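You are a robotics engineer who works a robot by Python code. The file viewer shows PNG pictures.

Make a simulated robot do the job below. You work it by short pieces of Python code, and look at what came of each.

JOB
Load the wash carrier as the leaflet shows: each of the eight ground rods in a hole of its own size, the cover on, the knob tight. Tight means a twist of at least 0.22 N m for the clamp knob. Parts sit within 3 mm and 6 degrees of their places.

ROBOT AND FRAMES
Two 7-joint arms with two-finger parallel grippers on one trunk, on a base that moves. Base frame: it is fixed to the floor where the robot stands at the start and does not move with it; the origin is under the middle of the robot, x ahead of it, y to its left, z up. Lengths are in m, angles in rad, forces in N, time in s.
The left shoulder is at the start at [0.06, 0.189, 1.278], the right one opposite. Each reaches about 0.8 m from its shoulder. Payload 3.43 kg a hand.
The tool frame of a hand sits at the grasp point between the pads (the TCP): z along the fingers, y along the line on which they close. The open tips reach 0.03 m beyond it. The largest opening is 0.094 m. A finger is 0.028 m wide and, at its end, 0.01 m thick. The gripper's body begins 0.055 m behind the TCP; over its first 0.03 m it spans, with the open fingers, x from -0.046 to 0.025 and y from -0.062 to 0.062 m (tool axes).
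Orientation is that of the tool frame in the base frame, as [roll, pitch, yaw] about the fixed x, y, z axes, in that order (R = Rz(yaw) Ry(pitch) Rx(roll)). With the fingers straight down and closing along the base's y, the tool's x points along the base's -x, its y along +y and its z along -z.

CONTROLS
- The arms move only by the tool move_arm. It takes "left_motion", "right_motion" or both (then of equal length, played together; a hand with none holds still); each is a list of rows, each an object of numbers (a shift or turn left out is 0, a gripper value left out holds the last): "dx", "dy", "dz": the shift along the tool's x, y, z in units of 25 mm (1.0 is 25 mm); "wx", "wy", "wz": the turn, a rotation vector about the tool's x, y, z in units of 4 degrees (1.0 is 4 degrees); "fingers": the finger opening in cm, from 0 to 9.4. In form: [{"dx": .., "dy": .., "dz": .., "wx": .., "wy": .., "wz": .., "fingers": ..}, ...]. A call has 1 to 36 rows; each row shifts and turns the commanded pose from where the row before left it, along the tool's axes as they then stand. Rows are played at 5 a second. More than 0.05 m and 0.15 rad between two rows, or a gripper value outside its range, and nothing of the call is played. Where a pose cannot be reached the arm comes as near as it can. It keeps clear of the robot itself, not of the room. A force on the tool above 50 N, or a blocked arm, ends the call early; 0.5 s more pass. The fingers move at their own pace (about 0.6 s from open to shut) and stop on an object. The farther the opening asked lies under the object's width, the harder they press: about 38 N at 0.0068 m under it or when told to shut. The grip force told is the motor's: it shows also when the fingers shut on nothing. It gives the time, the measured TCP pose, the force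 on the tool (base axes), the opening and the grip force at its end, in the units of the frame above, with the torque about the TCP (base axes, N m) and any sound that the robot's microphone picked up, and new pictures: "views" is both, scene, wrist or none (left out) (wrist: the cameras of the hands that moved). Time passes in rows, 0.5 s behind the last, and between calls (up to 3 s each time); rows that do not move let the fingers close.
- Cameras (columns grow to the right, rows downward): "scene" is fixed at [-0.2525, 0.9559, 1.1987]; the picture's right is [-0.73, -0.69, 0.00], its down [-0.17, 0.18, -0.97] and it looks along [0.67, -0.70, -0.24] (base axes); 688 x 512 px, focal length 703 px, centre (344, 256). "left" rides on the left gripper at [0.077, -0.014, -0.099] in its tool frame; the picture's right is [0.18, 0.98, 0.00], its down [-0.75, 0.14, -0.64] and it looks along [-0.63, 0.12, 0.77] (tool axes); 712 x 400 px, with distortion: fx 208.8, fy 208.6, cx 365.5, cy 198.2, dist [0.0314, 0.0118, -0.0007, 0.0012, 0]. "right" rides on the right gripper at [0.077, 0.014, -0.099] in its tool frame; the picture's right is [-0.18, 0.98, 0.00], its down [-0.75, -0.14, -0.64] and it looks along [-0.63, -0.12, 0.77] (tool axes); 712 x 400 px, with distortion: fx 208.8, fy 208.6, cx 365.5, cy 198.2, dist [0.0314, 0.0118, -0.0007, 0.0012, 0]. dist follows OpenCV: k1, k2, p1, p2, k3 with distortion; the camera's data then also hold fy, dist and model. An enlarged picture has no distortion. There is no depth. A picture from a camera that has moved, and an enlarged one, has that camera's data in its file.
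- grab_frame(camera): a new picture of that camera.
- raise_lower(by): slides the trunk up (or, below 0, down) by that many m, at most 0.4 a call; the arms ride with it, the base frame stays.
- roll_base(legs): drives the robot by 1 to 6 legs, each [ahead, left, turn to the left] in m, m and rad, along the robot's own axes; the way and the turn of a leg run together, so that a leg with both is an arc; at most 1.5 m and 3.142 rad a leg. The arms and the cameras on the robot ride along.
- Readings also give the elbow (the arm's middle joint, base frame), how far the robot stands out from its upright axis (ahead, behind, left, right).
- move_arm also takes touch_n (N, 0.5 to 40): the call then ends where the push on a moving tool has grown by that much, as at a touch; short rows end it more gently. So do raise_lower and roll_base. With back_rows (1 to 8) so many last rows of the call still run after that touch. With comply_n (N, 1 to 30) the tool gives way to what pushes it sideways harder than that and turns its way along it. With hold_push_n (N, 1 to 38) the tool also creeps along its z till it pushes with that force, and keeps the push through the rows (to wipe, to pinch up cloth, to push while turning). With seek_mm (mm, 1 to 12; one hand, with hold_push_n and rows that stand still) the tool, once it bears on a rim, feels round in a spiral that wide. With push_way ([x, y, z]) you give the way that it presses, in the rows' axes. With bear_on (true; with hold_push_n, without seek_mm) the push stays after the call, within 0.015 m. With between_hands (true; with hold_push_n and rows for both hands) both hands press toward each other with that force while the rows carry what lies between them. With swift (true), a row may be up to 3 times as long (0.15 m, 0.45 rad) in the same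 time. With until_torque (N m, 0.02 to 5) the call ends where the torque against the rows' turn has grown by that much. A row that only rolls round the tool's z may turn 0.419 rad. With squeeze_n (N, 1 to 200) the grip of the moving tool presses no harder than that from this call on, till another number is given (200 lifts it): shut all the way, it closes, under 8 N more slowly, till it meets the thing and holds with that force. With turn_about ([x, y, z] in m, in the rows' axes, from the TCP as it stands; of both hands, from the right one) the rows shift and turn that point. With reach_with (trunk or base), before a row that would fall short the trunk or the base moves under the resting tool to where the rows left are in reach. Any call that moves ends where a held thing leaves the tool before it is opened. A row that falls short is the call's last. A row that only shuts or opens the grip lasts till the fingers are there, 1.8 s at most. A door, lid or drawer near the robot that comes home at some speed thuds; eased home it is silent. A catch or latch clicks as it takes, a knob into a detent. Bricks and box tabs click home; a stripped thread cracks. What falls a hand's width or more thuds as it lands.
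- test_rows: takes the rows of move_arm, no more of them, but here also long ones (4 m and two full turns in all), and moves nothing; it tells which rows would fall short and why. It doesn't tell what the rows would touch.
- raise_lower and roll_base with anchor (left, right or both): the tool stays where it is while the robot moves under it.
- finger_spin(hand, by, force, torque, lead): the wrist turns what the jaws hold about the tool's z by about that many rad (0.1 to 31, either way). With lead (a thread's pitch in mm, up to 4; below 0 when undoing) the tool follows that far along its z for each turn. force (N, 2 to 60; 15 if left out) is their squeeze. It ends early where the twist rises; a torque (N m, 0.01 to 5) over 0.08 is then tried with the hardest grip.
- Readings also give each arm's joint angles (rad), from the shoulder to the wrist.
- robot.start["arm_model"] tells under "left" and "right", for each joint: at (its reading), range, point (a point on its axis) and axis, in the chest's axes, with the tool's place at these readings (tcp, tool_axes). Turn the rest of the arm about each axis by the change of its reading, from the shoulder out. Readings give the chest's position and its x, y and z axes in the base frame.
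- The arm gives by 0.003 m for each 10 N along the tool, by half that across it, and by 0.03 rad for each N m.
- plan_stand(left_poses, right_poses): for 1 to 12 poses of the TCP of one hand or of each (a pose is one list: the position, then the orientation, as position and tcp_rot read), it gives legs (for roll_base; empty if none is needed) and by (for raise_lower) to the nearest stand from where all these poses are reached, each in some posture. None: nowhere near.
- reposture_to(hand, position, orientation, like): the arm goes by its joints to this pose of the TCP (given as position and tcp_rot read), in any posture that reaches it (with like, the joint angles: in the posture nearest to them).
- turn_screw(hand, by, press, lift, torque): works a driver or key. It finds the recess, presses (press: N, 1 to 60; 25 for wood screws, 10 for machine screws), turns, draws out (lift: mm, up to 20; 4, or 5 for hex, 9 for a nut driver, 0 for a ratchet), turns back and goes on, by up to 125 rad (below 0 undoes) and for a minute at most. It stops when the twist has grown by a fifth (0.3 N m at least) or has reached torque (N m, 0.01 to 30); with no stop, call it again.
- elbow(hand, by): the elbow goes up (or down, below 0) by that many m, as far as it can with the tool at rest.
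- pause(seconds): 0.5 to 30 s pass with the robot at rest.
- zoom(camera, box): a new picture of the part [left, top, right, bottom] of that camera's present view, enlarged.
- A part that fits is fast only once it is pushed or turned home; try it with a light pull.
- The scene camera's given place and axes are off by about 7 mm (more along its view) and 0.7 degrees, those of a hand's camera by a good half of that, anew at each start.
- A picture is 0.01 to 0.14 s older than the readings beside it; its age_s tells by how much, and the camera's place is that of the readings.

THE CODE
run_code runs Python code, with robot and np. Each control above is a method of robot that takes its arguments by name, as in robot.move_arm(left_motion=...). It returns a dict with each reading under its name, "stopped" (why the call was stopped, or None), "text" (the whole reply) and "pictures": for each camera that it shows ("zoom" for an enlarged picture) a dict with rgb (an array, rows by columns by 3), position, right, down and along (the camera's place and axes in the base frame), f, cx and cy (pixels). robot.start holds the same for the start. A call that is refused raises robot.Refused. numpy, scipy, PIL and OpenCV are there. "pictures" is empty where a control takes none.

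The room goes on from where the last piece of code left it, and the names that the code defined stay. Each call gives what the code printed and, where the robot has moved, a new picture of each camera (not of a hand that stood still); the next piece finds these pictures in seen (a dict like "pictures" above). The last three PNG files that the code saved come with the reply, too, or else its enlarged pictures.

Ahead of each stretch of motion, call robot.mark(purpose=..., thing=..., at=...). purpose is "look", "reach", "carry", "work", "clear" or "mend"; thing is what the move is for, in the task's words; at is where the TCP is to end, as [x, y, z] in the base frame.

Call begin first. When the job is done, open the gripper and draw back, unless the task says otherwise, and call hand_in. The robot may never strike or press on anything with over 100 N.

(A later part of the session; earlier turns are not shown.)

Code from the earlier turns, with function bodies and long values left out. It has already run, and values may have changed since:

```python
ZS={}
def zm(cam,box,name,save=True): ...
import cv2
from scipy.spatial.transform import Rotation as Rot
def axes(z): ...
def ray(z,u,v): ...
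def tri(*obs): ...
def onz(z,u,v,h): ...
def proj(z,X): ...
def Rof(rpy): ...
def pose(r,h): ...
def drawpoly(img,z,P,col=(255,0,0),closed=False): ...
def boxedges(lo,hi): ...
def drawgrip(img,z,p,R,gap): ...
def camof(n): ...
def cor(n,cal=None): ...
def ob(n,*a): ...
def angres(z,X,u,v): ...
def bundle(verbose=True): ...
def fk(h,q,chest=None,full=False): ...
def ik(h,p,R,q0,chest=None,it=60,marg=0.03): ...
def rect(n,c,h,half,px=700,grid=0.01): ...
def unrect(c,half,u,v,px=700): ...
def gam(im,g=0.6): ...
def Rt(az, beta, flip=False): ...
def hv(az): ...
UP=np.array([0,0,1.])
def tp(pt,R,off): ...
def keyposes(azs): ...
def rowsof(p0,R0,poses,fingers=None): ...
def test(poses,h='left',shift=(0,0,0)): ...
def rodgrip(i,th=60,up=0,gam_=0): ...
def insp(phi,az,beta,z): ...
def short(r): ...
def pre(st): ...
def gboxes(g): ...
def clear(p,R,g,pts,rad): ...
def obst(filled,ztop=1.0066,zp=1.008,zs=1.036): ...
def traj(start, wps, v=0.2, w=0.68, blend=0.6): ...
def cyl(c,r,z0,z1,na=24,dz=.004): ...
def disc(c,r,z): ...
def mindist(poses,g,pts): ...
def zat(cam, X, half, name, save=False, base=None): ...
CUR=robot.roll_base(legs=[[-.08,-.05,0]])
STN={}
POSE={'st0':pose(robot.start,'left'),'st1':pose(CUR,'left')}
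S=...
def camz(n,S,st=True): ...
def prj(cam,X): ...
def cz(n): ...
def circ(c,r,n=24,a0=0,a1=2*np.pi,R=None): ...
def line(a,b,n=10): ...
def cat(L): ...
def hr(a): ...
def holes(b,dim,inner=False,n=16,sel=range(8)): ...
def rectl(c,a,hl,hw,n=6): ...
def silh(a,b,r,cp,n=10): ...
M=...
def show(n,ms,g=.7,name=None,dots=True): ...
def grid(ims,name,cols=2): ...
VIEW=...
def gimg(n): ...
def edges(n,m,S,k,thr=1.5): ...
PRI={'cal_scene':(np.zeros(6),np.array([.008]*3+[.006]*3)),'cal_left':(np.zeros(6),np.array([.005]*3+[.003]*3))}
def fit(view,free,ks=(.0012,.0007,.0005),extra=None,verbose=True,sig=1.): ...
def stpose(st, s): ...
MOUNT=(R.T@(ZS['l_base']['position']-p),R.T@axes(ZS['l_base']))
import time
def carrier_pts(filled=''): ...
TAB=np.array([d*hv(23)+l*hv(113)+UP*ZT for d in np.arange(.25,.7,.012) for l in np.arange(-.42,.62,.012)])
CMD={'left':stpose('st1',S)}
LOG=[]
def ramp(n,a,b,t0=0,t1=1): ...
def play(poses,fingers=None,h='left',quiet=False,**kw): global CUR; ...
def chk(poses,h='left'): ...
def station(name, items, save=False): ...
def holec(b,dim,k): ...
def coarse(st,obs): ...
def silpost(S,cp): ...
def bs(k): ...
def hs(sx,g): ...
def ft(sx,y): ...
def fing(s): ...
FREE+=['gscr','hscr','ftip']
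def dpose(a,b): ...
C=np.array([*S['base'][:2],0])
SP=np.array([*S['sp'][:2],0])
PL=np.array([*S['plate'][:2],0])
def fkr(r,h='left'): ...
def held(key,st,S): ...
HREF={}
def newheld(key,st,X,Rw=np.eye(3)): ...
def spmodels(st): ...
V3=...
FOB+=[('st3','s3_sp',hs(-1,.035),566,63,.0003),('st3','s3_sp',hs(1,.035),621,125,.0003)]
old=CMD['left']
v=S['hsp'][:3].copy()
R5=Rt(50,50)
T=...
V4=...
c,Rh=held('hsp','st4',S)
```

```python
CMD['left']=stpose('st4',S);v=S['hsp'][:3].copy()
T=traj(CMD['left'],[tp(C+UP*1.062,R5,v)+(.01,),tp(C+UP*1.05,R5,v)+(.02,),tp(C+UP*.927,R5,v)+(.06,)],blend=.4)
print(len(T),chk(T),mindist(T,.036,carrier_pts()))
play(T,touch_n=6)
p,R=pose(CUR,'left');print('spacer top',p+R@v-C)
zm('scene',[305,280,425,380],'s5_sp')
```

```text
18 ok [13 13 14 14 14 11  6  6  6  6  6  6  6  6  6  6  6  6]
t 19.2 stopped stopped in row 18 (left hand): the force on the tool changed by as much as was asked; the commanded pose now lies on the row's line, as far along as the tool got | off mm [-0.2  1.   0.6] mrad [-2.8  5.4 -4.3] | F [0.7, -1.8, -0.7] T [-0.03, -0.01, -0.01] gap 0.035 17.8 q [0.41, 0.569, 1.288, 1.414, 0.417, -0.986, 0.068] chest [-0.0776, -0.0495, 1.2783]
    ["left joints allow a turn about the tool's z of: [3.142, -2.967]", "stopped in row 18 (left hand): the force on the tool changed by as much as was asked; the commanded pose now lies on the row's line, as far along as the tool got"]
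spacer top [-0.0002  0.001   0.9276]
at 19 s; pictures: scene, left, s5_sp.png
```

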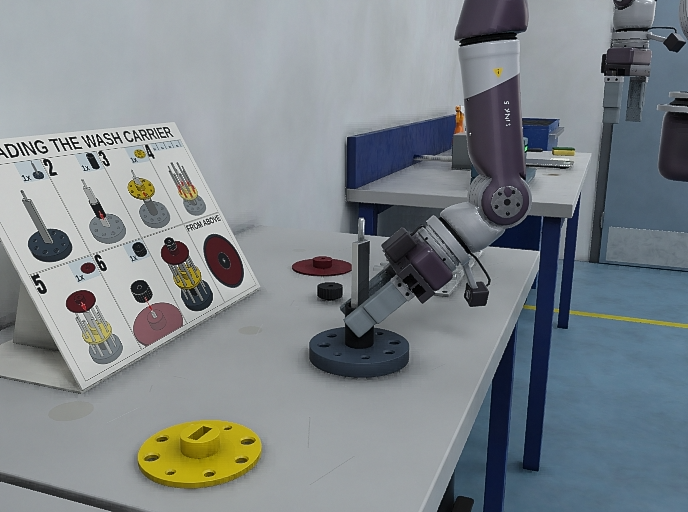

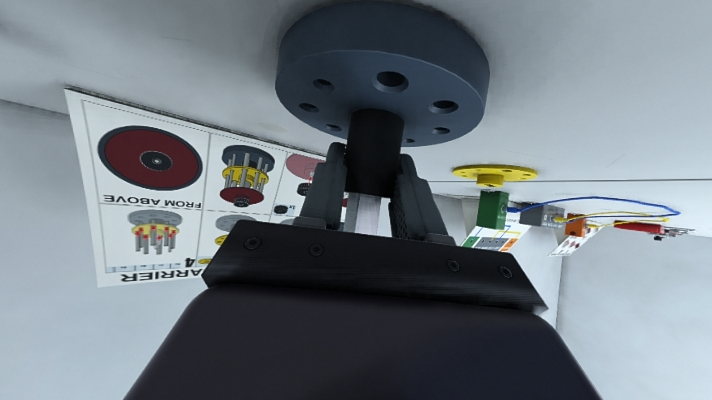

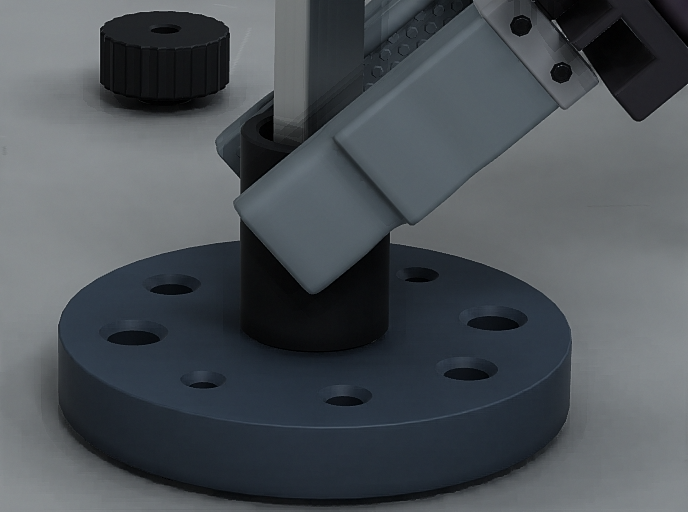

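```python
p,R=pose(CUR,'left');CMD['left']=(np.r_[T[-1][0][:2],p[2]],T[-1][1])
ns=station('st5',{'base':(C+UP*.88,125),'plate':(PL+UP*.87,62)})
V5={'l5_base':['brim','bholes'],'l5_plate':['prim','pholes'],'s5_sp':['brim','bholes','postv']}
fit({k:V5[k] for k in ['l5_base','l5_plate']},['st5'],ks=(.002,.001,.0005));print(dpose(stpose('st5',S),CMD['left']))
grid([show(n,V5[n]) for n in V5],'a')
oc=[.0136,0,.03]
AZC=48.;AZP=AZC+np.degrees(S['plate'][3]-S['base'][3]);print(AZP)
p,R=CMD['left']
pre_pl=tp(PL+UP*(.869+.035)-.03*hv(AZP),Rt(AZP,45),oc)
T=traj(CMD['left'],[(p+UP*.002,R,.008),(p-.062*hv(50)+UP*.02,R,.12),(p-.062*hv(50)+UP*.025+.08*hv(120),Rt(55,48)),pre_pl],v=.17)
f=[5.,5.6]+[5.6]*(len(T)-2)
OB=np.vstack([carrier_pts(),TAB,cyl(C,.018,.88,.93),disc(PL,.056,.866),cyl(PL,.018,.866,.882)])
print(len(T),chk(T),mindist(T,np.array(f)/100,OB))
robot.mark(purpose='clear',thing='spacer sleeve',at=list(p-.062*hv(50)+UP*.02))
```

```text
st5 [-0.0002 -0.0007 -0.0002 -0.0005 -0.0004 -0.0008] +- [0.62 0.51 0.59 0.11 0.14 0.15]
l5_base/brim:53,0.5 l5_base/bholes:108,0.2 l5_plate/prim:53,0.6 l5_plate/pholes:101,0.2
(array([-0.2,  0. , -0.3]), array([-2.7,  5.1, -5. ]))
60.72327290054258
16 ok [ 7 10 10 11 14 13 10 21 32 39 52 50 46 39 34 32]
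at 19 s; pictures: scene, a.png
```

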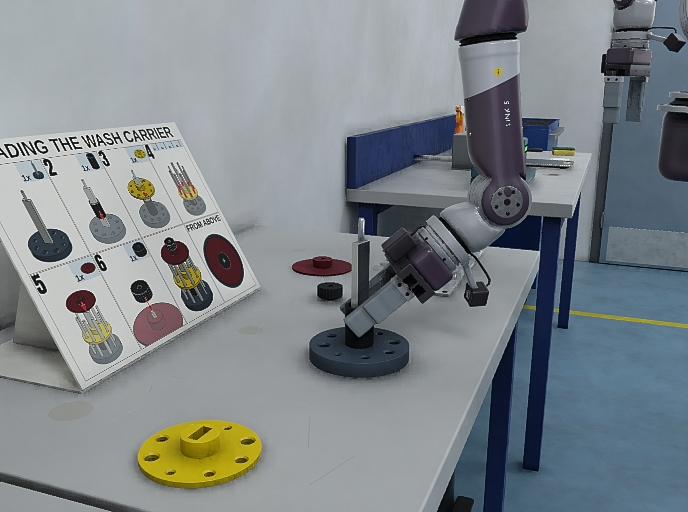

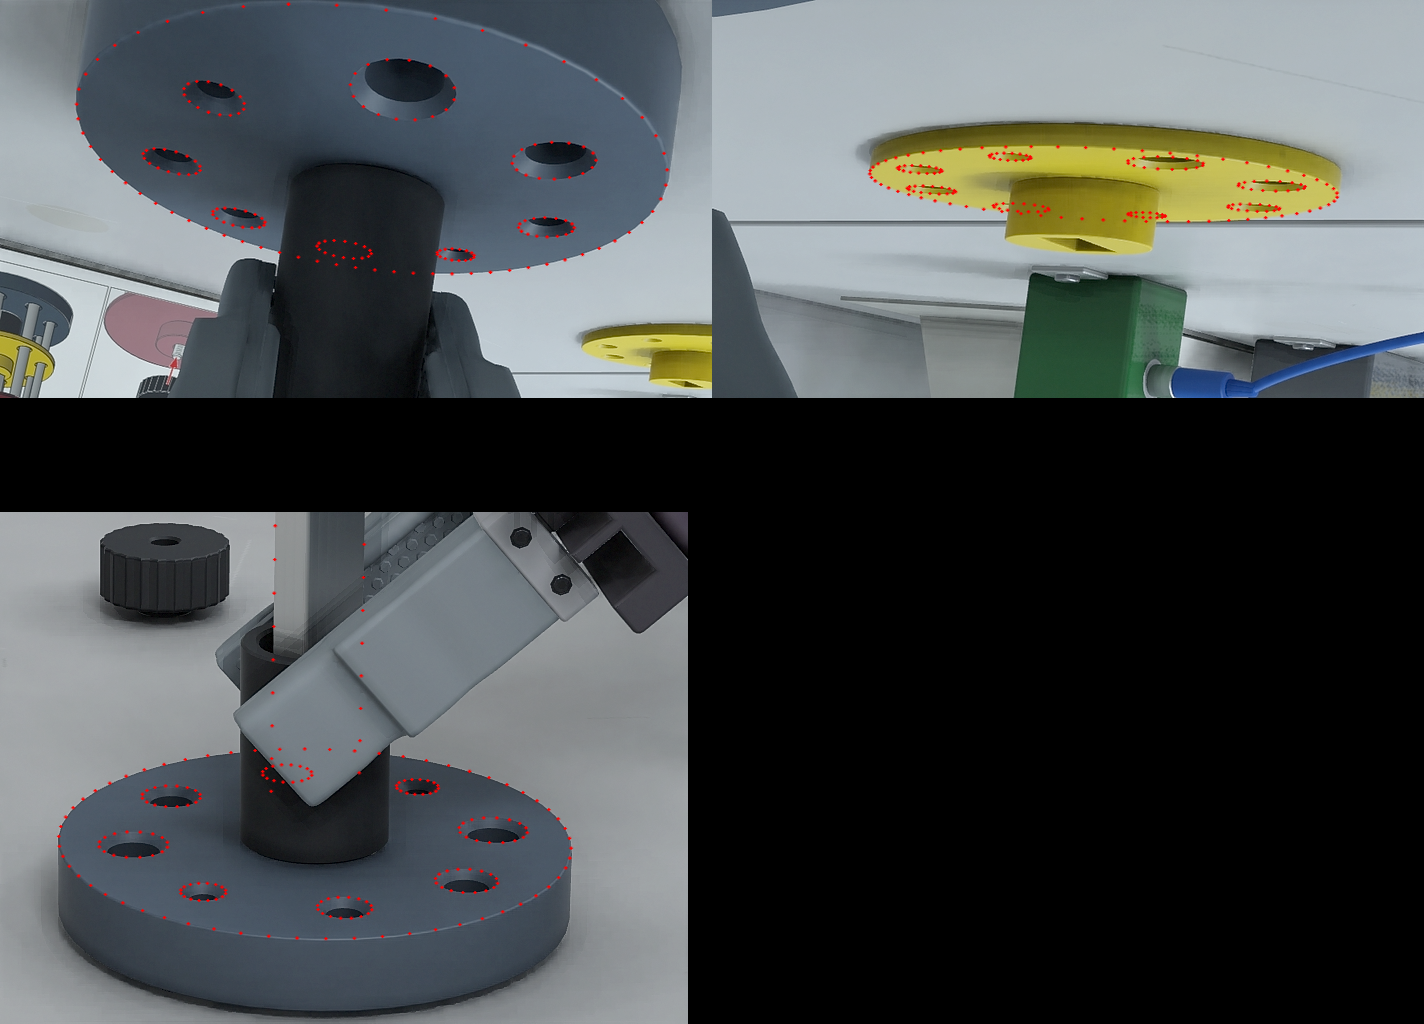

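```python
p,R=CMD['left']
T=[(p,R)]+traj((p,R),[(p-.06*hv(50)+UP*.02,R)],v=.12,blend=.4)
robot.mark(purpose='clear',thing='spacer sleeve',at=list(T[-1][0]))
play(T,[5.6]*len(T))
T=traj(CMD['left'],[(p-.062*hv(50)+UP*.025+.08*hv(120),Rt(55,48)),pre_pl],v=.17)
print(mindist(T,.056,OB))
robot.mark(purpose='reach',thing='yellow plate',at=list(tp(PL+UP*.869,Rt(AZP,45),oc)[0]))
play(T)
ns=station('st6',{'plate':(PL+UP*.87,110)})
zm('scene',[130,340,320,495],'s6_plate',False)
V6={'l6_plate':['prim','pholes','hub','slot']}
fit(V6,['st6'],ks=(.002,.001,.0005));print(dpose(stpose('st6',S),CMD['left']))
img=show('s6_plate',['prim','pholes']);drawgrip(img,cz('s6_plate'),*stpose('st6',S),.056)
grid([show('l6_plate',V6['l6_plate']),img],'a')
```

```text
t 21.0 stopped None | off mm [-1.7  1.5  3.3] mrad [ 2.9 -0.2 -4.1] | F [-0.7, 0.0, -0.2] T [-0.04, -0.02, -0.01] gap 0.056 0.1 q [0.255, 0.431, 1.384, 1.595, 0.518, -1.103, 0.171] chest [-0.078, -0.0494, 1.2784]
    ["left joints allow a turn about the tool's z of: [3.316, -2.793]"]
[26 16  9 21 32 39 52 50 46 39 34 32]
t 23.9 stopped None | off mm [-1.5  1.3  2.1] mrad [-0.9 -0.8 -4.4] | F [-0.6, 0.0, -0.2] T [-0.02, 0.01, 0.0] gap 0.056 0.1 q [1.082, 0.766, 0.962, 1.14, -0.04, -0.513, 0.016] chest [-0.0778, -0.0484, 1.2785]
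    ["left joints allow a turn about the tool's z of: [2.967, -2.967]"]
st6 [-0.0001 -0.0002 -0.0002 -0.0016  0.0002 -0.001 ] +- [1.02 1.07 0.97 0.21 0.23 0.24]
l6_plate/prim:58,0.9 l6_plate/pholes:113,0.2 l6_plate/hub:29,0.5 l6_plate/slot:24,0.3
(array([-0.4, -0.3,  2.6]), array([-0.9, -1. , -4.6]))
at 24 s; pictures: scene, left, a.png
```

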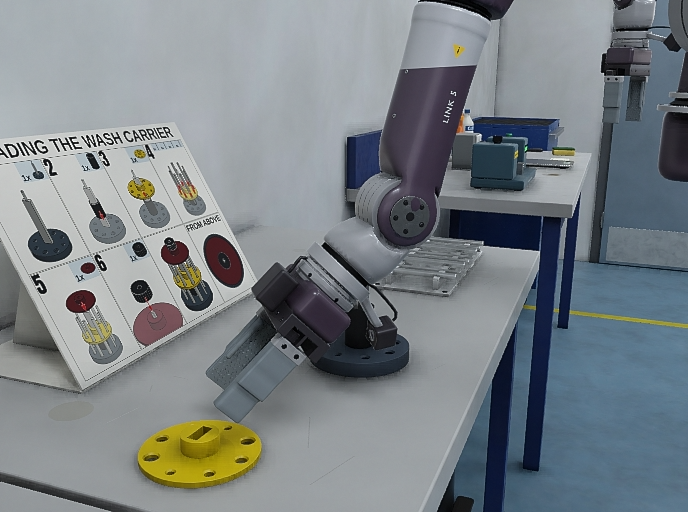

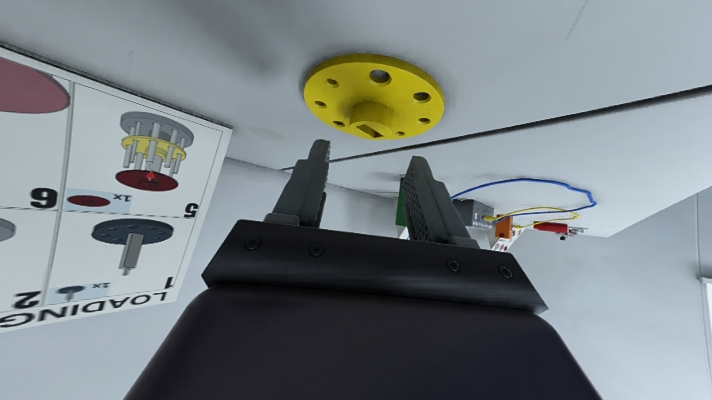

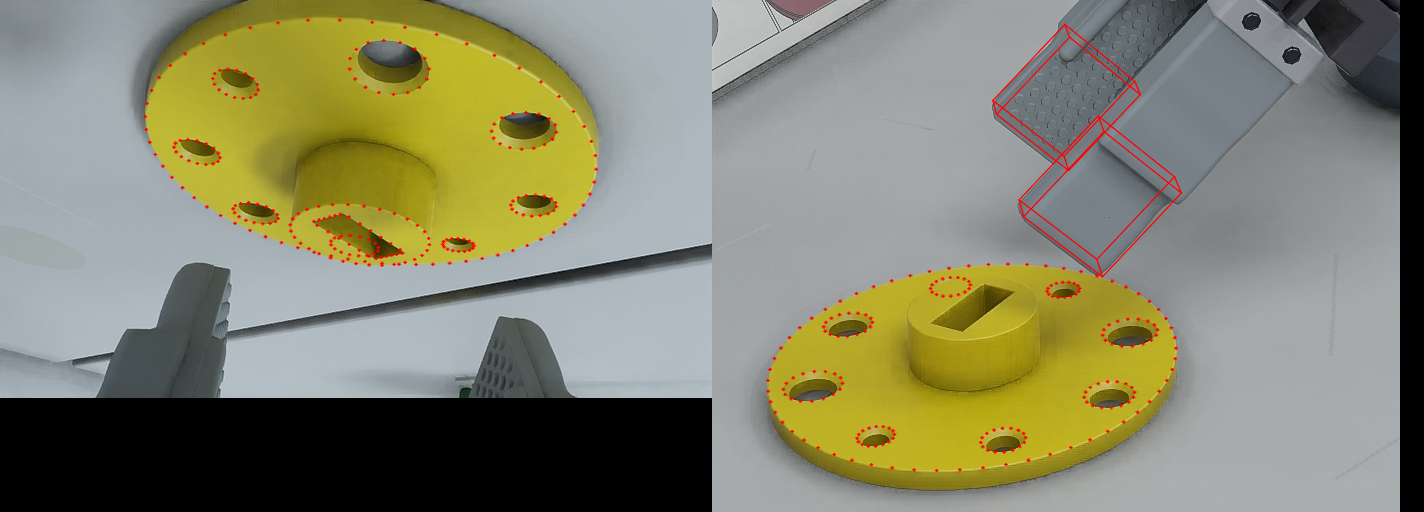

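```python
FOB+=[('st5','s5_sp',hs(-1,.035),521,26,.0003),('st5','s5_sp',hs(1,.035),561,72,.0003),('st6','s6_plate',hs(-1,.056),539,21,.0003),('st6','s6_plate',hs(1,.056),579,55,.0003)]
VIEW.update({'l3_base':['brim','bholes'],'l3_plate':['pholes'],'l4_base':['postv'],'l4_plate':['prim','pholes','hub','slot'],'l5_base':['brim','bholes'],'l5_plate':['pholes'],'l6_plate':V6['l6_plate']})
FREE+=['st3','st4','st5','st6']
t=time.time();fit(VIEW,FREE,extra=fing,ks=(.0005,));print(time.time()-t)
print(dpose(stpose('st6',S),CMD['left']))
```

```text
cal_scene [-0.0068 -0.0037 -0.0138 -0.0036 -0.0012  0.0024] +- [0.74 1.25 0.58 1.04 0.78 1.83]
cal_left [-0.0036  0.001  -0.0024 -0.0022  0.0006 -0.0017] +- [0.65 1.08 0.68 0.16 0.31 0.48]
st0 [ 0.0009  0.0012  0.0002  0.0006 -0.0001 -0.    ] +- [0.74 0.66 0.77 0.49 0.53 0.45]
st1 [-0.0007  0.0002  0.0004  0.0008 -0.0009  0.0001] +- [0.7  0.65 0.77 0.51 0.48 0.5 ]
st2 [-0.001  -0.0002 -0.0015 -0.0013 -0.0007 -0.0002] +- [0.75 0.78 0.72 0.43 0.43 0.41]
base [0.2973 0.3563 0.8798 1.6888] +- [0.43 0.47 0.58 1.53]
bdim [0.0613 0.0438 0.0002 0.0021] +- [0.15 0.11 0.01 0.04]
plate [0.2459 0.6263 0.8659 1.9106] +- [0.5  0.67 0.6  1.53]
pdim [0.0554 0.0437 0.0002 0.0015] +- [0.14 0.11 0.01 0.03]
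hub [0.0178 0.0157] +- [0.08 0.07]
slot [0.0123 0.0053] +- [0.11 0.09]
post [0.0117 0.0047 0.1288] +- [0.12 0.12 0.31]
postw [0.0119 0.0046] +- [0.07 0.11]
stud [0.003  0.1569] +- [0.09 0.37]
sp [0.2282 0.4625 0.9096] +- [0.44 0.46 0.55]
spdim [0.0178 0.0143] +- [0.06 0.05]
gscr [ 0.024   0.0217  0.0394 -0.0637] +- [0.19 0.16 0.19 0.48]
hscr [ 0.0074  0.0161 -0.048 ] +- [0.1  0.26 0.47]
ftip [0.0139 0.03  ] +- [0.22 0.37]
st3 [-0.0005 -0.     -0.0006  0.0009  0.0009  0.0001] +- [0.83 0.95 0.76 0.46 0.46 0.42]
st4 [0.0004 0.0006 0.0007 0.0001 0.0001 0.0001] +- [0.98 0.89 0.97 0.44 0.58 0.56]
st5 [ 0.0017 -0.0001  0.0014 -0.0004  0.0001 -0.0004] +- [0.78 0.73 0.76 0.42 0.45 0.43]
st6 [-0.0007 -0.0007 -0.0007 -0.0008  0.0001 -0.0003] +- [1.   1.08 0.96 0.52 0.44 0.57]
l_base/brim:60,0.3 l_base/bholes:113,0.1 l_base/post:23,0.3 l_base/stud:13,0.5 l1_base/brim:50,0.3 l1_base/bholes:104,0.1 l1_top/post:23,0.4 l1_top/stud:16,0.4 l1_top/postv:24,0.1 s_base/brim:49,1.0 s_base/bholes:87,0.2 s_base/postv:11,0.3 s_top/post:22,0.6 s_top/stud:15,0.2 s_top/postv:6,0.3 l_plate/prim:60,0.5 l_plate/pholes:112,0.2 l_plate/hub:30,0.3 l_plate/slot:24,0.1 l1_plate/prim:60,0.6 l1_plate/pholes:120,0.2 l1_plate/hub:30,0.2 l1_plate/slot:24,0.1 s_plate/prim:60,1.3 s_plate/pholes:112,0.3 s_plate/hub:29,0.5 s_plate/slot:24,0.2 l_spacer/spin:30,0.1 l_spacer/spside:20,0.3 l1_sp/spin:28,0.3 l1_sp/spside:20,0.2 s_spacer/spin:29,0.3 s_spacer/spside:20,0.5 l2_sp/spin:28,0.6 l2_sp/spside:20,0.3 l2_base/brim:28,0.3 l2_base/bholes:67,0.3 l2_base/postv:9,0.1 l2_plate/prim:46,0.8 l2_plate/pholes:107,0.3 l2_top/postv:4,0.2 l3_base/brim:19,0.3 l3_base/bholes:60,0.2 l3_plate/pholes:70,0.2 l4_base/postv:16,0.1 l4_plate/prim:60,0.6 l4_plate/pholes:112,0.3 l4_plate/hub:24,0.4 l4_plate/slot:24,0.2 l5_base/brim:53,0.4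 l5_base/bholes:108,0.3 l5_plate/pholes:101,0.2 l6_plate/prim:58,1.0 l6_plate/pholes:114,0.3 l6_plate/hub:29,0.6 l6_plate/slot:24,0.2
7.7201337814331055
(array([-0.7,  0.7,  2.4]), array([-0.5, -1.7, -4.9]))
at 24 s; pictures: none, as the robot has not moved
```

```python
C=np.array([*S['base'][:2],0]);PL=np.array([*S['plate'][:2],0])
def nudge(dp=(0,0,0),dw=(0,0,0),h='left'):
    p,R=CMD[h];CMD[h]=(p+np.array(dp)/1000,Rot.from_rotvec(np.array(dw)/1000).as_matrix()@R)
nudge((-.7,.7,2.),(0,-.5,-4.5))
g_pl=tp(PL+UP*.869+.001*hv(AZP),Rt(AZP,45),oc)
T=traj(CMD['left'],[g_pl],v=.06)
print(mindist(T,.056,OB))
play(T,ramp(len(T),5.6,4.8))
play([g_pl],[0],squeeze_n=25)
ns=station('st7',{'plate':(PL+UP*.87,125)})
zm('scene',[130,380,290,500],'s7_plate',False)
def plmodels(st,key='hpl'):
    def fr(S): return held(key,st,S)
    def tr(X,S): c,R=fr(S);return X[0]@R.T+c,X[1]@R.T
    z=np.zeros(4)
    M['prim'+st]=lambda S,cp:tr(circ(z[:3],S['pdim'][0],60),S)
    M['pholes'+st]=lambda S,cp:tr(holes(z,S['pdim']),S)
    M['hub'+st]=lambda S,cp:tr(circ(UP*S['hub'][1],S['hub'][0],30),S)
    M['slot'+st]=lambda S,cp:tr(rectl(UP*S['hub'][1],0,*S['slot']),S)
newheld('hpl','st7',S['plate'][:3],Rot.from_euler('z',S['plate'][3]).as_matrix());plmodels('st7')
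V7={'l7_plate':['primst7','pholesst7'],'s7_plate':['primst7','pholesst7']}
grid([show(n,V7[n]) for n in V7],'a')
```

```text
[31 26 18 11  9  5  3]
t 26.8 stopped None | off mm [0.3 0.3 0.1] mrad [0.2 1.2 5.9] | F [0.0, -0.4, 0.4] T [0.0, -0.03, 0.04] gap 0.0483 0.1 q [1.073, 0.984, 0.86, 0.96, -0.016, -0.449, 0.007] chest [-0.0777, -0.0483, 1.2785]
    ["left joints allow a turn about the tool's z of: [2.967, -2.967]"]
t 27.8 stopped None | off mm [ 0.6 -0.   0.3] mrad [-4.7  4.7  4.6] | F [0.0, 0.9, -0.8] T [-0.01, 0.0, 0.02] gap 0.0351 21.6 q [1.072, 0.981, 0.859, 0.962, -0.01, -0.442, 0.002] chest [-0.0776, -0.0482, 1.2785]
    ["left joints allow a turn about the tool's z of: [2.967, -2.967]"]
at 28 s; pictures: scene, left, a.png
```

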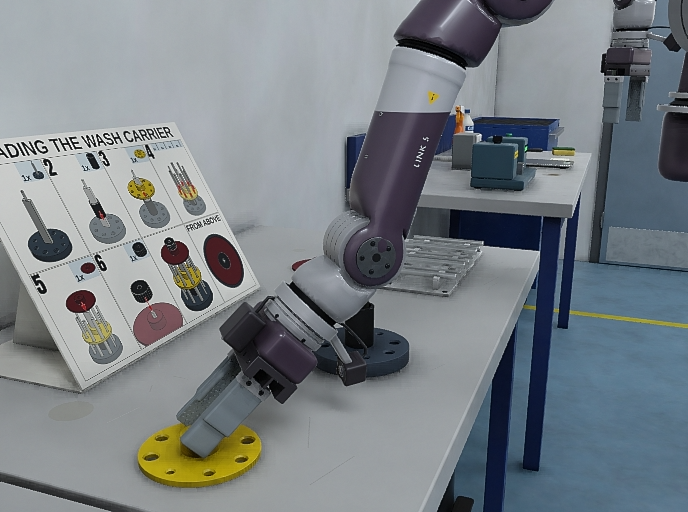

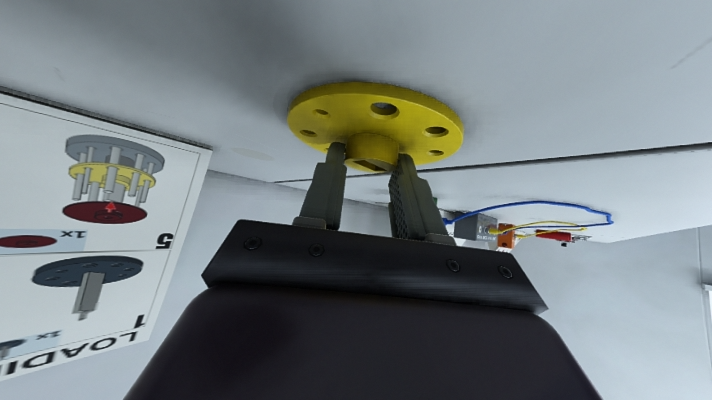

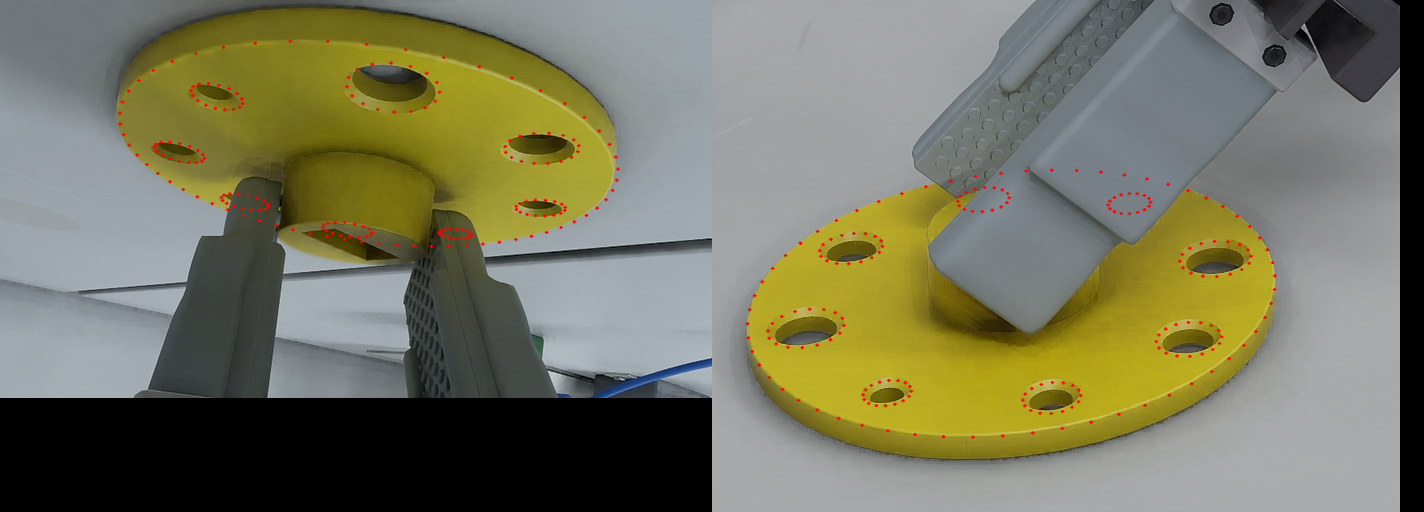

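```python
FOB+=[('st7','s7_plate',hs(-1,.0351),509,14,.0003),('st7','s7_plate',hs(1,.0351),562,55,.0003)]
fit(V7,['st7','hpl'],extra=fing)
c,Rh=held('hpl','st7',S);print(c,Rot.from_matrix(Rh).as_euler('xyz'),dpose(stpose('st7',S),CMD['left']))
nudge((0,0,0),(0,0,4.5))
def handfor(key,X,Rw):
    v=S[key];Rh=HREF[key]@cv2.Rodrigues(v[3:6])[0];R=Rw@Rh.T;return np.array(X)-R@v[:3],R
def Rz(a): return Rot.from_euler('z',a).as_matrix()
Rb=Rz(S['base'][3])
T=traj(CMD['left'],[handfor('hpl',PL+UP*.90,Rz(S['plate'][3]))+(.08,),handfor('hpl',PL*.8+C*.2+UP*1.03,Rz(S['plate'][3]-.05)),handfor('hpl',PL*.42+C*.58+UP*1.072,Rb),handfor('hpl',C+UP*1.068,Rb),handfor('hpl',C+UP*1.049,Rb)+(.04,)],v=.17)
v=S['hpl'][:3]
print(len(T),chk(T));print(np.array([[np.linalg.norm((p+R@v-C)[:2]),(p+R@v)[2]-.006] for p,R in T]).T)
robot.mark(purpose='carry',thing='yellow plate',at=list(handfor('hpl',C+UP*.936,Rb)[0]))
play(T)
ns=station('st8',{'plate':(C+UP*1.03,125),'post':(C+UP*.95,70)})
zm('scene',[295,175,425,272],'s8_plate',False);plmodels('st8')
V8={'l8_plate':['primst8','pholesst8','postv'],'l8_post':['postv'],'s8_plate':['primst8','postv']}
grid([show(n,V8[n]) for n in V8],'a')
```

```text
st7 [-0.0001  0.0005  0.0008  0.0002  0.0006 -0.0014] +- [1.09 1.12 1.06 0.59 0.44 0.22]
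hpl [ 0.0158 -0.0001  0.0327  0.0005 -0.001  -0.0008] +- [0.09 0.1  0.18 1.38 1.57 2.07]
l7_plate/primst7:46,0.5 l7_plate/pholesst7:100,0.6 s7_plate/primst7:53,1.0 s7_plate/pholesst7:96,0.3
[0.2462 0.6262 0.8664] [ 0.0012 -0.0015  1.9103] (array([-0.2, -1.1,  1. ]), array([-4.3,  5.5,  5.1]))
19 ok
[[0.2757 0.2755 0.2737 0.2681 0.2587 0.2462 0.2327 0.2142 0.1902 0.1609 0.1299 0.0982 0.066  0.0352 0.0136 0.0021 0.     0.     0.    ]
 [0.8625 0.8701 0.8842 0.9057 0.9318 0.9616 0.9908 1.0152 1.0341 1.0477 1.0574 1.0629 1.0643 1.0628 1.0595 1.0541 1.0483 1.0445 1.043 ]]
t 32.5 stopped None | off mm [-0.1 -1.7  1.7] mrad [-1.6  3.8 -0.2] | F [-0.9, 0.3, -1.1] T [-0.03, 0.02, -0.01] gap 0.0351 21.5 q [0.438, -0.03, 1.049, 1.929, 0.508, -0.602, -0.136] chest [-0.078, -0.0501, 1.2776]
    ["left joints allow a turn about the tool's z of: [2.967, -3.316]"]
at 33 s; pictures: scene, left, a.png
```

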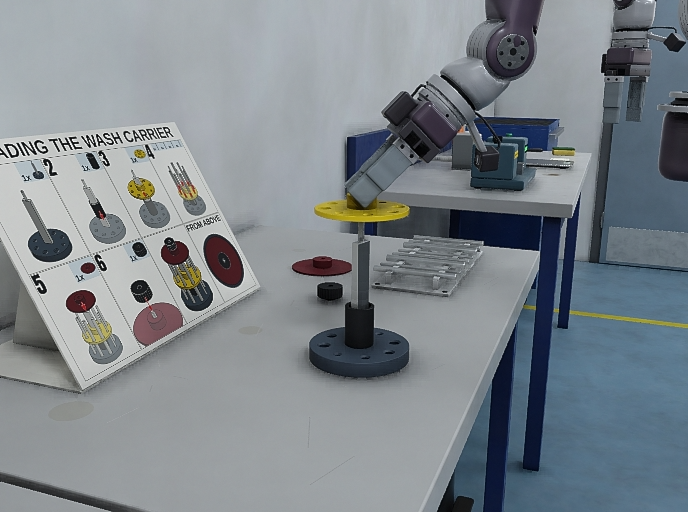

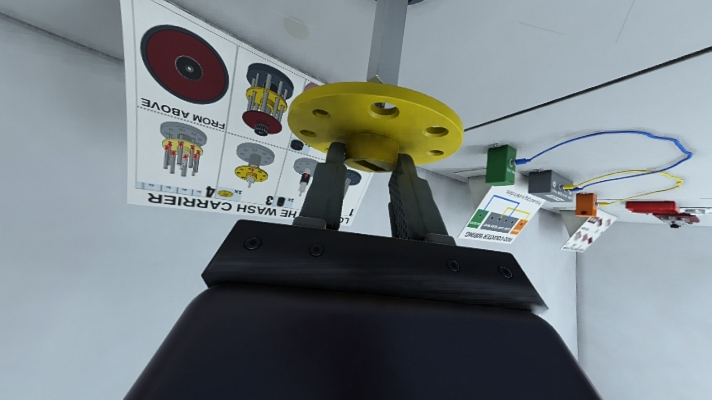

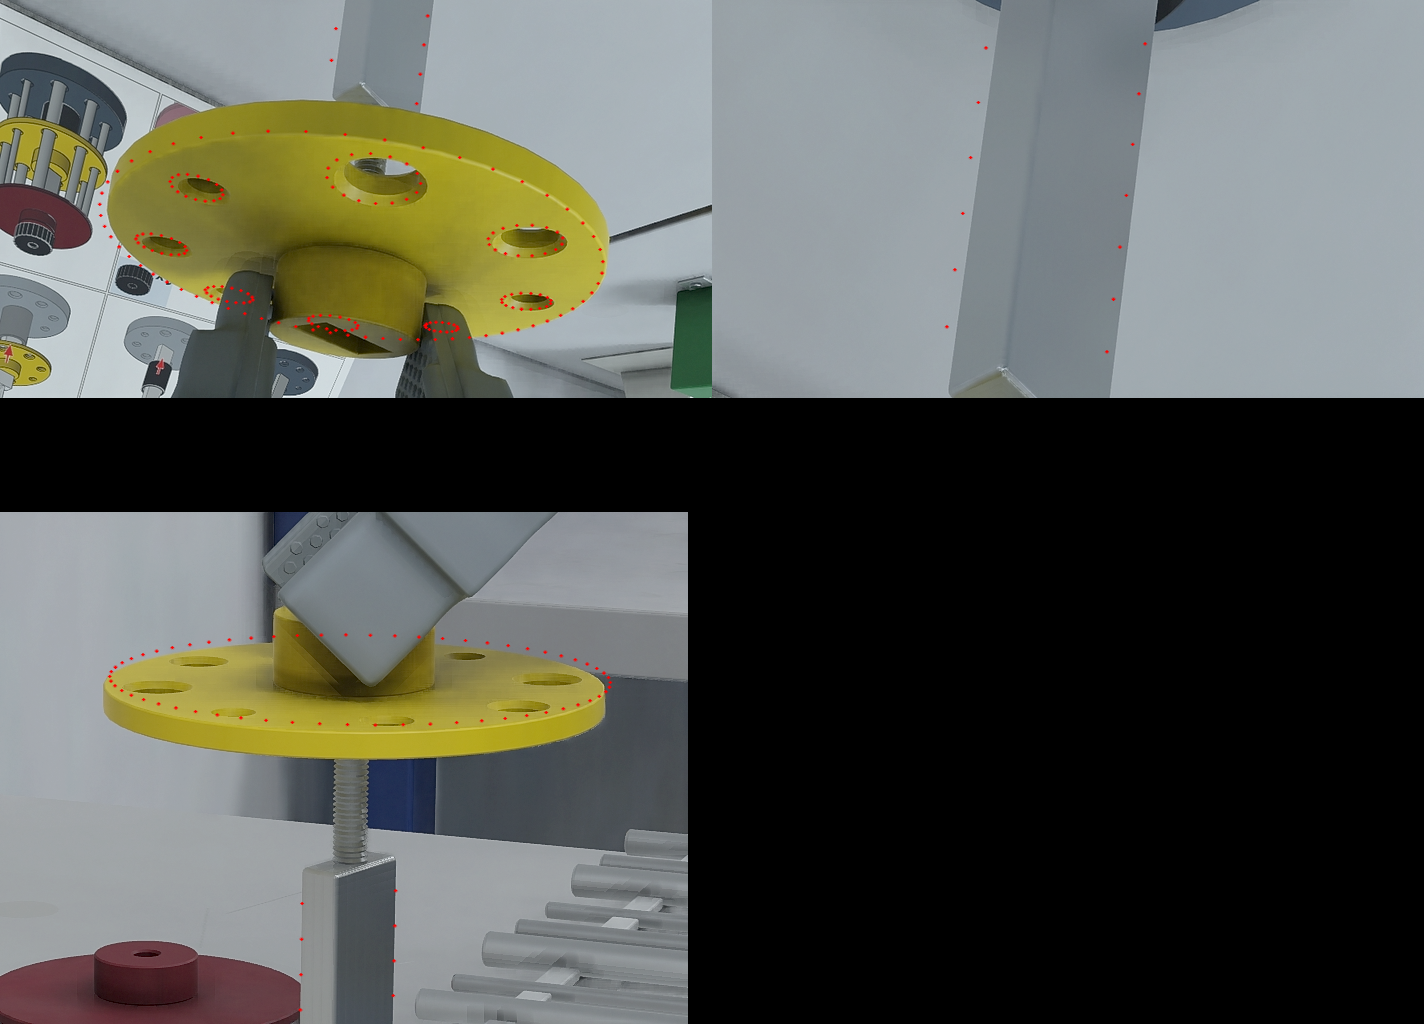

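```python
for st in POSE:
    n=[k for k in STN if STN[k]==st][0];p,R=POSE[st];z=ZS[n]
    print(st,np.round(1000*R.T@(z['position']-p),1),np.round(1000*Rot.from_matrix(MOUNT[1].T@R.T@axes(z)).as_rotvec(),1),np.round(1000*S[st],1))
r=robot.grab_frame(camera='left');print(r['text']);print(CUR['left_position'],r['pictures']['left']['position'],ZS['l8_plate']['position'],seen['left']['position'])
```

```text
st0 [ 77.7 -14.6 -99.7] [ 0.  0. -0.] [ 0.9  1.2  0.2  0.6 -0.1 -0. ]
st1 [ 77.3 -15.  -99.5] [1.  2.6 0.1] [-0.7  0.2  0.4  0.8 -0.9  0.1]
st2 [ 78.3 -12.8 -98.8] [ 2.2  1.  -1. ] [-1.  -0.2 -1.5 -1.3 -0.7 -0.2]
st3 [ 78.2 -15.3 -99.1] [ 1.4  1.4 -0.5] [-0.5 -0.  -0.6  0.9  0.9  0.1]
st4 [ 77.3 -14.9 -99.3] [ 3.1  1.7 -1. ] [0.4 0.6 0.7 0.1 0.1 0.1]
st5 [ 75.4 -14.6 -99.9] [ 3.2  4.  -0.2] [ 1.7 -0.1  1.4 -0.4  0.1 -0.4]
st6 [ 77.8 -14.2 -98.2] [1.3 3.1 1. ] [-0.7 -0.7 -0.7 -0.8  0.1 -0.3]
st7 [  78.   -14.8 -100.4] [-0.1  2.8 -0.9] [-0.1  0.5  0.8  0.2  0.6 -1.4]
st8 [ 77.  -13.1 -98.5] [-0.5  1.  -2. ] [0. 0. 0. 0. 0. 0.]
taken
[0.2893, 0.3459, 1.0851] [0.2167 0.2446 1.1015] [0.2167 0.2446 1.1015] [0.2167 0.2446 1.1015]
at 33 s; pictures: none, as the robot has not moved
```

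```python
READ=dict(POSE)
ms=[];rs=[]
for st in READ:
    z=ZS[[k for k in STN if STN[k]==st][0]];p,R=READ[st];ms.append(R.T@(z['position']-p));rs.append(R.T@axes(z))
MOUNT=(np.mean(ms,0),Rot.from_matrix(np.array(rs)).mean().as_matrix());print(MOUNT)
def setstation(st):
    z=ZS[[k for k in STN if STN[k]==st][0]];A=axes(z);R=A@MOUNT[1].T;POSE[st]=(z['position']-R@MOUNT[0],R)
    p2,R2=READ[st];c=np.r_[Rot.from_matrix(A.T@R2@MOUNT[1]).as_rotvec(),A.T@(p2+R2@MOUNT[0]-z['position'])]
    PRI[st]=(c/2,np.array([.0009]*3+[.00055]*3))
for st in READ: setstation(st)
def station(name,items):
    b=robot.grab_frame(camera='left');READ[name]=pose(CUR,'left');out=[]
    for k,(X,half) in items.items():
        n='l'+name[2:]+'_'+k;zat('left',X,half,n,base=b['pictures']['left']);STN[n]=name;out.append(n)
    setstation(name);S[name]=PRI[name][0].copy();return out
PRI['hpl']=(PRI['hpl'][0],np.array([.003,.0005,.003,.02,.02,.02]))
VIEW.update(V7);FREE+=['st7','hpl']
fit(VIEW,FREE,extra=fing,ks=(.001,.0005))
print(np.round(fing(S),1))
fit({'l8_plate':['primst8','pholesst8']},['hpl'],ks=(.001,.0005))
fit(V8,['st8'],ks=(.002,.001,.0005));fit({**V8,'s8_plate':['primst8','pholesst8','postv']},['st8','hpl'],ks=(.0005,))
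c,Rh=held('hpl','st8',S);C=np.array([*S['base'][:2],0]);print('plate-post',c-C,Rot.from_matrix(Rz(S['base'][3]).T@Rh).as_rotvec(),dpose(stpose('st8',S),CMD['left']))
grid([show(n,V8[n]) for n in V8],'a')
```

```text
(array([ 0.0775, -0.0144, -0.0993]), array([[ 0.1836, -0.7536, -0.6311],
       [ 0.983 ,  0.1408,  0.1178],
       [ 0.0001, -0.642 ,  0.7667]]))
cal_scene [-0.0054 -0.0047 -0.0131 -0.0028 -0.0003 -0.0001] +- [0.66 1.03 0.5  0.82 0.64 1.03]
cal_left [-0.0027  0.002  -0.0018 -0.0024  0.0008 -0.002 ] +- [0.56 0.87 0.57 0.14 0.27 0.35]
st0 [ 0.0012  0.0011 -0.0002  0.0004  0.0004  0.0002] +- [0.61 0.54 0.61 0.31 0.33 0.28]
st1 [-0.0008 -0.0001 -0.0002  0.0006 -0.0006 -0.0001] +- [0.58 0.54 0.6  0.32 0.31 0.31]
st2 [ 0.0002  0.0002  0.0001 -0.0013 -0.0004 -0.0001] +- [0.6  0.63 0.58 0.25 0.25 0.24]
base [0.2974 0.3563 0.8795 1.6888] +- [0.27 0.31 0.39 1.34]
bdim [0.0615 0.0439 0.0002 0.0021] +- [0.09 0.07 0.01 0.03]
plate [0.2458 0.6271 0.8656 1.9109] +- [0.32 0.39 0.39 1.35]
pdim [0.0555 0.0439 0.0002 0.0016] +- [0.09 0.07 0.01 0.03]
hub [0.0179 0.0157] +- [0.07 0.06]
slot [0.0123 0.0053] +- [0.11 0.09]
post [0.0117 0.0047 0.1293] +- [0.12 0.12 0.19]
postw [0.0119 0.0047] +- [0.07 0.11]
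stud [0.003  0.1574] +- [0.09 0.22]
sp [0.2281 0.4628 0.9095] +- [0.27 0.3  0.37]
spdim [0.0179 0.0143] +- [0.04 0.04]
gscr [ 0.0243  0.0216  0.0393 -0.0638] +- [0.17 0.16 0.17 0.39]
hscr [ 0.0075  0.0162 -0.0482] +- [0.09 0.22 0.39]
ftip [0.0138 0.0299] +- [0.21 0.34]
st3 [-0.0009  0.0003 -0.0004  0.001   0.0007  0.0003] +- [0.66 0.75 0.63 0.28 0.26 0.24]
st4 [-0.0007  0.0001  0.0005  0.0001 -0.      0.0001] +- [0.74 0.68 0.76 0.27 0.37 0.37]
st5 [-0.0008 -0.0009 -0.0004 -0.0001 -0.0005 -0.0003] +- [0.62 0.6  0.61 0.25 0.26 0.26]
st6 [-0.     -0.0007 -0.0006 -0.0004  0.0004 -0.0003] +- [0.78 0.83 0.77 0.31 0.26 0.31]
st7 [ 0.0007 -0.0004  0.0002  0.0003 -0.0003  0.0001] +- [0.84 0.86 0.84 0.43 0.37 0.33]
hpl [ 0.0158 -0.      0.0331  0.003   0.0014 -0.0021] +- [0.15 0.14 0.41 1.33 1.57 2.1 ]
l_base/brim:60,0.4 l_base/bholes:112,0.1 l_base/post:24,0.4 l_base/stud:12,0.9 l1_base/brim:51,0.4 l1_base/bholes:104,0.1 l1_top/post:23,0.5 l1_top/stud:16,0.2 l1_top/postv:25,0.2 s_base/brim:49,0.4 s_base/bholes:88,0.2 s_base/postv:11,0.1 s_top/post:23,1.0 s_top/stud:15,0.2 s_top/postv:6,0.2 l_plate/prim:60,0.5 l_plate/pholes:112,0.2 l_plate/hub:30,0.2 l_plate/slot:24,0.2 l1_plate/prim:60,0.7 l1_plate/pholes:120,0.2 l1_plate/hub:30,0.2 l1_plate/slot:24,0.1 s_plate/prim:60,1.2 s_plate/pholes:111,0.2 s_plate/hub:29,0.6 s_plate/slot:24,0.2 l_spacer/spin:30,0.1 l_spacer/spside:20,0.1 l1_sp/spin:28,0.2 l1_sp/spside:20,0.1 s_spacer/spin:28,0.2 s_spacer/spside:20,0.5 l2_sp/spin:28,0.1 l2_sp/spside:20,0.1 l2_base/brim:29,0.5 l2_base/bholes:68,0.2 l2_base/postv:10,0.1 l2_plate/prim:46,0.6 l2_plate/pholes:104,0.3 l2_top/postv:4,0.2 l3_base/brim:19,0.7 l3_base/bholes:60,0.1 l3_plate/pholes:68,0.2 l4_base/postv:16,0.1 l4_plate/prim:60,0.6 l4_plate/pholes:112,0.2 l4_plate/hub:24,0.4 l4_plate/slot:24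,0.2 l5_base/brim:53,0.4 l5_base/bholes:108,0.1 l5_plate/pholes:101,0.1 l6_plate/prim:58,0.8 l6_plate/pholes:113,0.2 l6_plate/hub:29,0.5 l6_plate/slot:24,0.3 l7_plate/primst7:51,0.8 l7_plate/pholesst7:98,0.2 s7_plate/primst7:52,1.0 s7_plate/pholesst7:96,0.2
[-0.9 -0.8 -0.4 -0.3  0.8 -0.6  1.2  0.4 -1.4 -1.   1.2  2.   0.8  0.1 -0.3 -1.   0.   0.   0.6 -0.3  0.5  0.7  0.6  0.3 -0.3 -0.2 -0.3 -0.  -0.2 -0.3 -0.4
 -0.2 -0.2  0.1 -0.   0.  -0.1  0.2  0.  -0.1 -0.   0.6 -0.4 -0.1  0.2  0.3 -0.6  0.2  0.4 -0.1 -0.   0.1  0.1 -0.5 -0.2 -0.2 -0.2 -0.7  0.1  0.1 -0.1 -0.
  0.2  0.2 -0.1 -0.3 -0.4 -0. ]
hpl [ 0.0158 -0.      0.0332  0.0033  0.0032 -0.0029] +- [0.12 0.09 0.24 1.87 1.93 2.95]
l8_plate/primst8:49,0.5 l8_plate/pholesst8:99,0.3
st8 [ 0.0009  0.0002  0.0004 -0.0012 -0.001  -0.0002] +- [0.81 0.87 0.8  0.17 0.15 0.17]
l8_plate/primst8:48,0.5 l8_plate/pholesst8:99,0.3 l8_plate/postv:6,0.1 l8_post/postv:15,0.3 s8_plate/primst8:55,0.5 s8_plate/postv:8,0.2
st8 [ 0.0011  0.0002  0.0006 -0.0013 -0.0008 -0.0003] +- [0.82 0.85 0.79 0.17 0.15 0.22]
hpl [ 0.0157 -0.      0.0334  0.0029  0.0024 -0.0023] +- [0.09 0.09 0.2  1.15 1.2  2.3 ]
l8_plate/primst8:48,0.4 l8_plate/pholesst8:99,0.4 l8_plate/postv:6,0.1 l8_post/postv:15,0.2 s8_plate/primst8:54,0.5 s8_plate/pholesst8:111,0.2 s8_plate/postv:8,0.2
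plate-post [ 0.0006 -0.0009  1.0496] [ 0.0051  0.0046 -0.0024] (array([ 0.5, -1.4,  1. ]), array([-1.5,  2.6, -0.8]))
at 33 s; pictures: a.png
```

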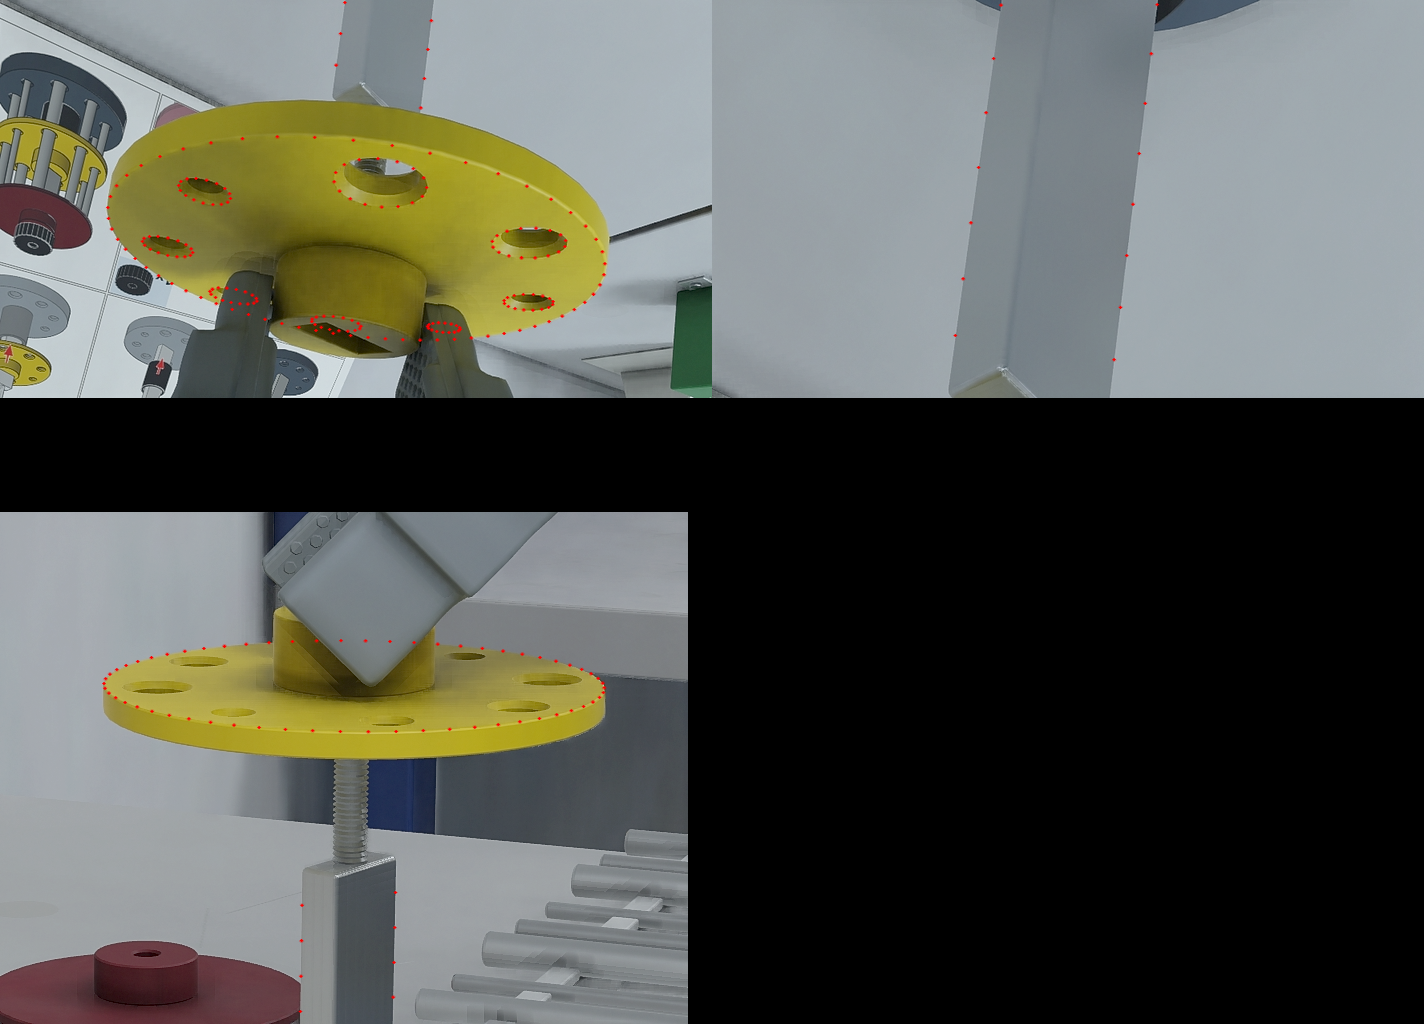

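```python
def play(poses,fingers=None,h='left',quiet=False,**kw):
    global CUR
    start=CMD[h];rows=rowsof(*CMD[h],poses,fingers)
    for i in range(0,len(rows),36):
        CUR=robot.move_arm(**{h+'_motion':rows[i:i+36]},**kw);LOG.append(CUR)
        if CUR['stopped']: break
    p,R=pose(CUR,h);CMD[h]=poses[-1][:2]
    if CUR['stopped']:
        import re
        m=re.search(r'row (\d+)',CUR['stopped']);k=i+int(m.group(1))-1 if m else len(poses)-1
        seq=[start]+[x[:2] for x in poses];best=None
        for j in range(max(0,k-2),min(k+1,len(poses))):
            a,b=seq[j],seq[j+1];d=b[0]-a[0];t=np.clip((p-a[0])@d/max(d@d,1e-12),0,1);e=np.linalg.norm(a[0]+t*d-p)
            if best is None or e<best[0]: best=(e,a[0]+t*d,b[1])
        CMD[h]=best[1:]
    if not quiet:
        print('t',CUR['time_s'],'stopped',CUR['stopped'],'| off',*dpose((p,R),CMD[h]),'| F',CUR[h+'_contact_force'],'T',CUR[h+'_wrist_torque'],'gap',CUR[h+'_finger_gap'],CUR[h+'_grip_force'],'q',CUR[h+'_joint angles'],'chest z',CUR['chest position'][2])
        ex=[l for l in CUR['text'].split('\n') if not any(l.startswith(k) for k in ('time_s','left_','right_','trunk t','robot x','stands','chest','left joints allow','right joints allow','stopped in'))]
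        if ex: print('   ',ex)
    return CUR
Rb=Rz(S['base'][3])
nudge((.4,-1.2,1.),(-1,2,-.5))
T=traj(CMD['left'],[handfor('hpl',C+UP*1.046,Rb)+(.012,),handfor('hpl',C+UP*1.02,Rb)+(.04,),handfor('hpl',C+UP*1.01,Rb)+(.015,),handfor('hpl',C+UP*.932,Rb)+(.04,)],blend=.4)
print(len(T),chk(T),mindist(T,.036,carrier_pts()))
play(T,touch_n=7)
p,R=pose(CUR,'left');print('plate top',p+R@S['hpl'][:3]-C)
zm('scene',[285,215,435,385],'s9')
```

```text
20 ok [20 19 16 14 14 14 12 10  8  6  6  6  6  6  6  6  6  6  6  6]
t 35.2 stopped stopped in row 10 (left hand): the force on the tool changed by as much as was asked; the commanded pose now lies on the row's line, as far along as the tool got | off [-0.3  2.5  0. ] [-0.2 -0.6 -3.2] | F [0.6, -0.2, -1.4] T [0.01, 0.02, 0.0] gap 0.0351 22.2 q [0.442, 0.077, 1.133, 1.829, 0.449, -0.691, -0.065] chest z 1.2776
plate top [-0.0003  0.0025  1.0138]
at 35 s; pictures: scene, left, s9.png
```

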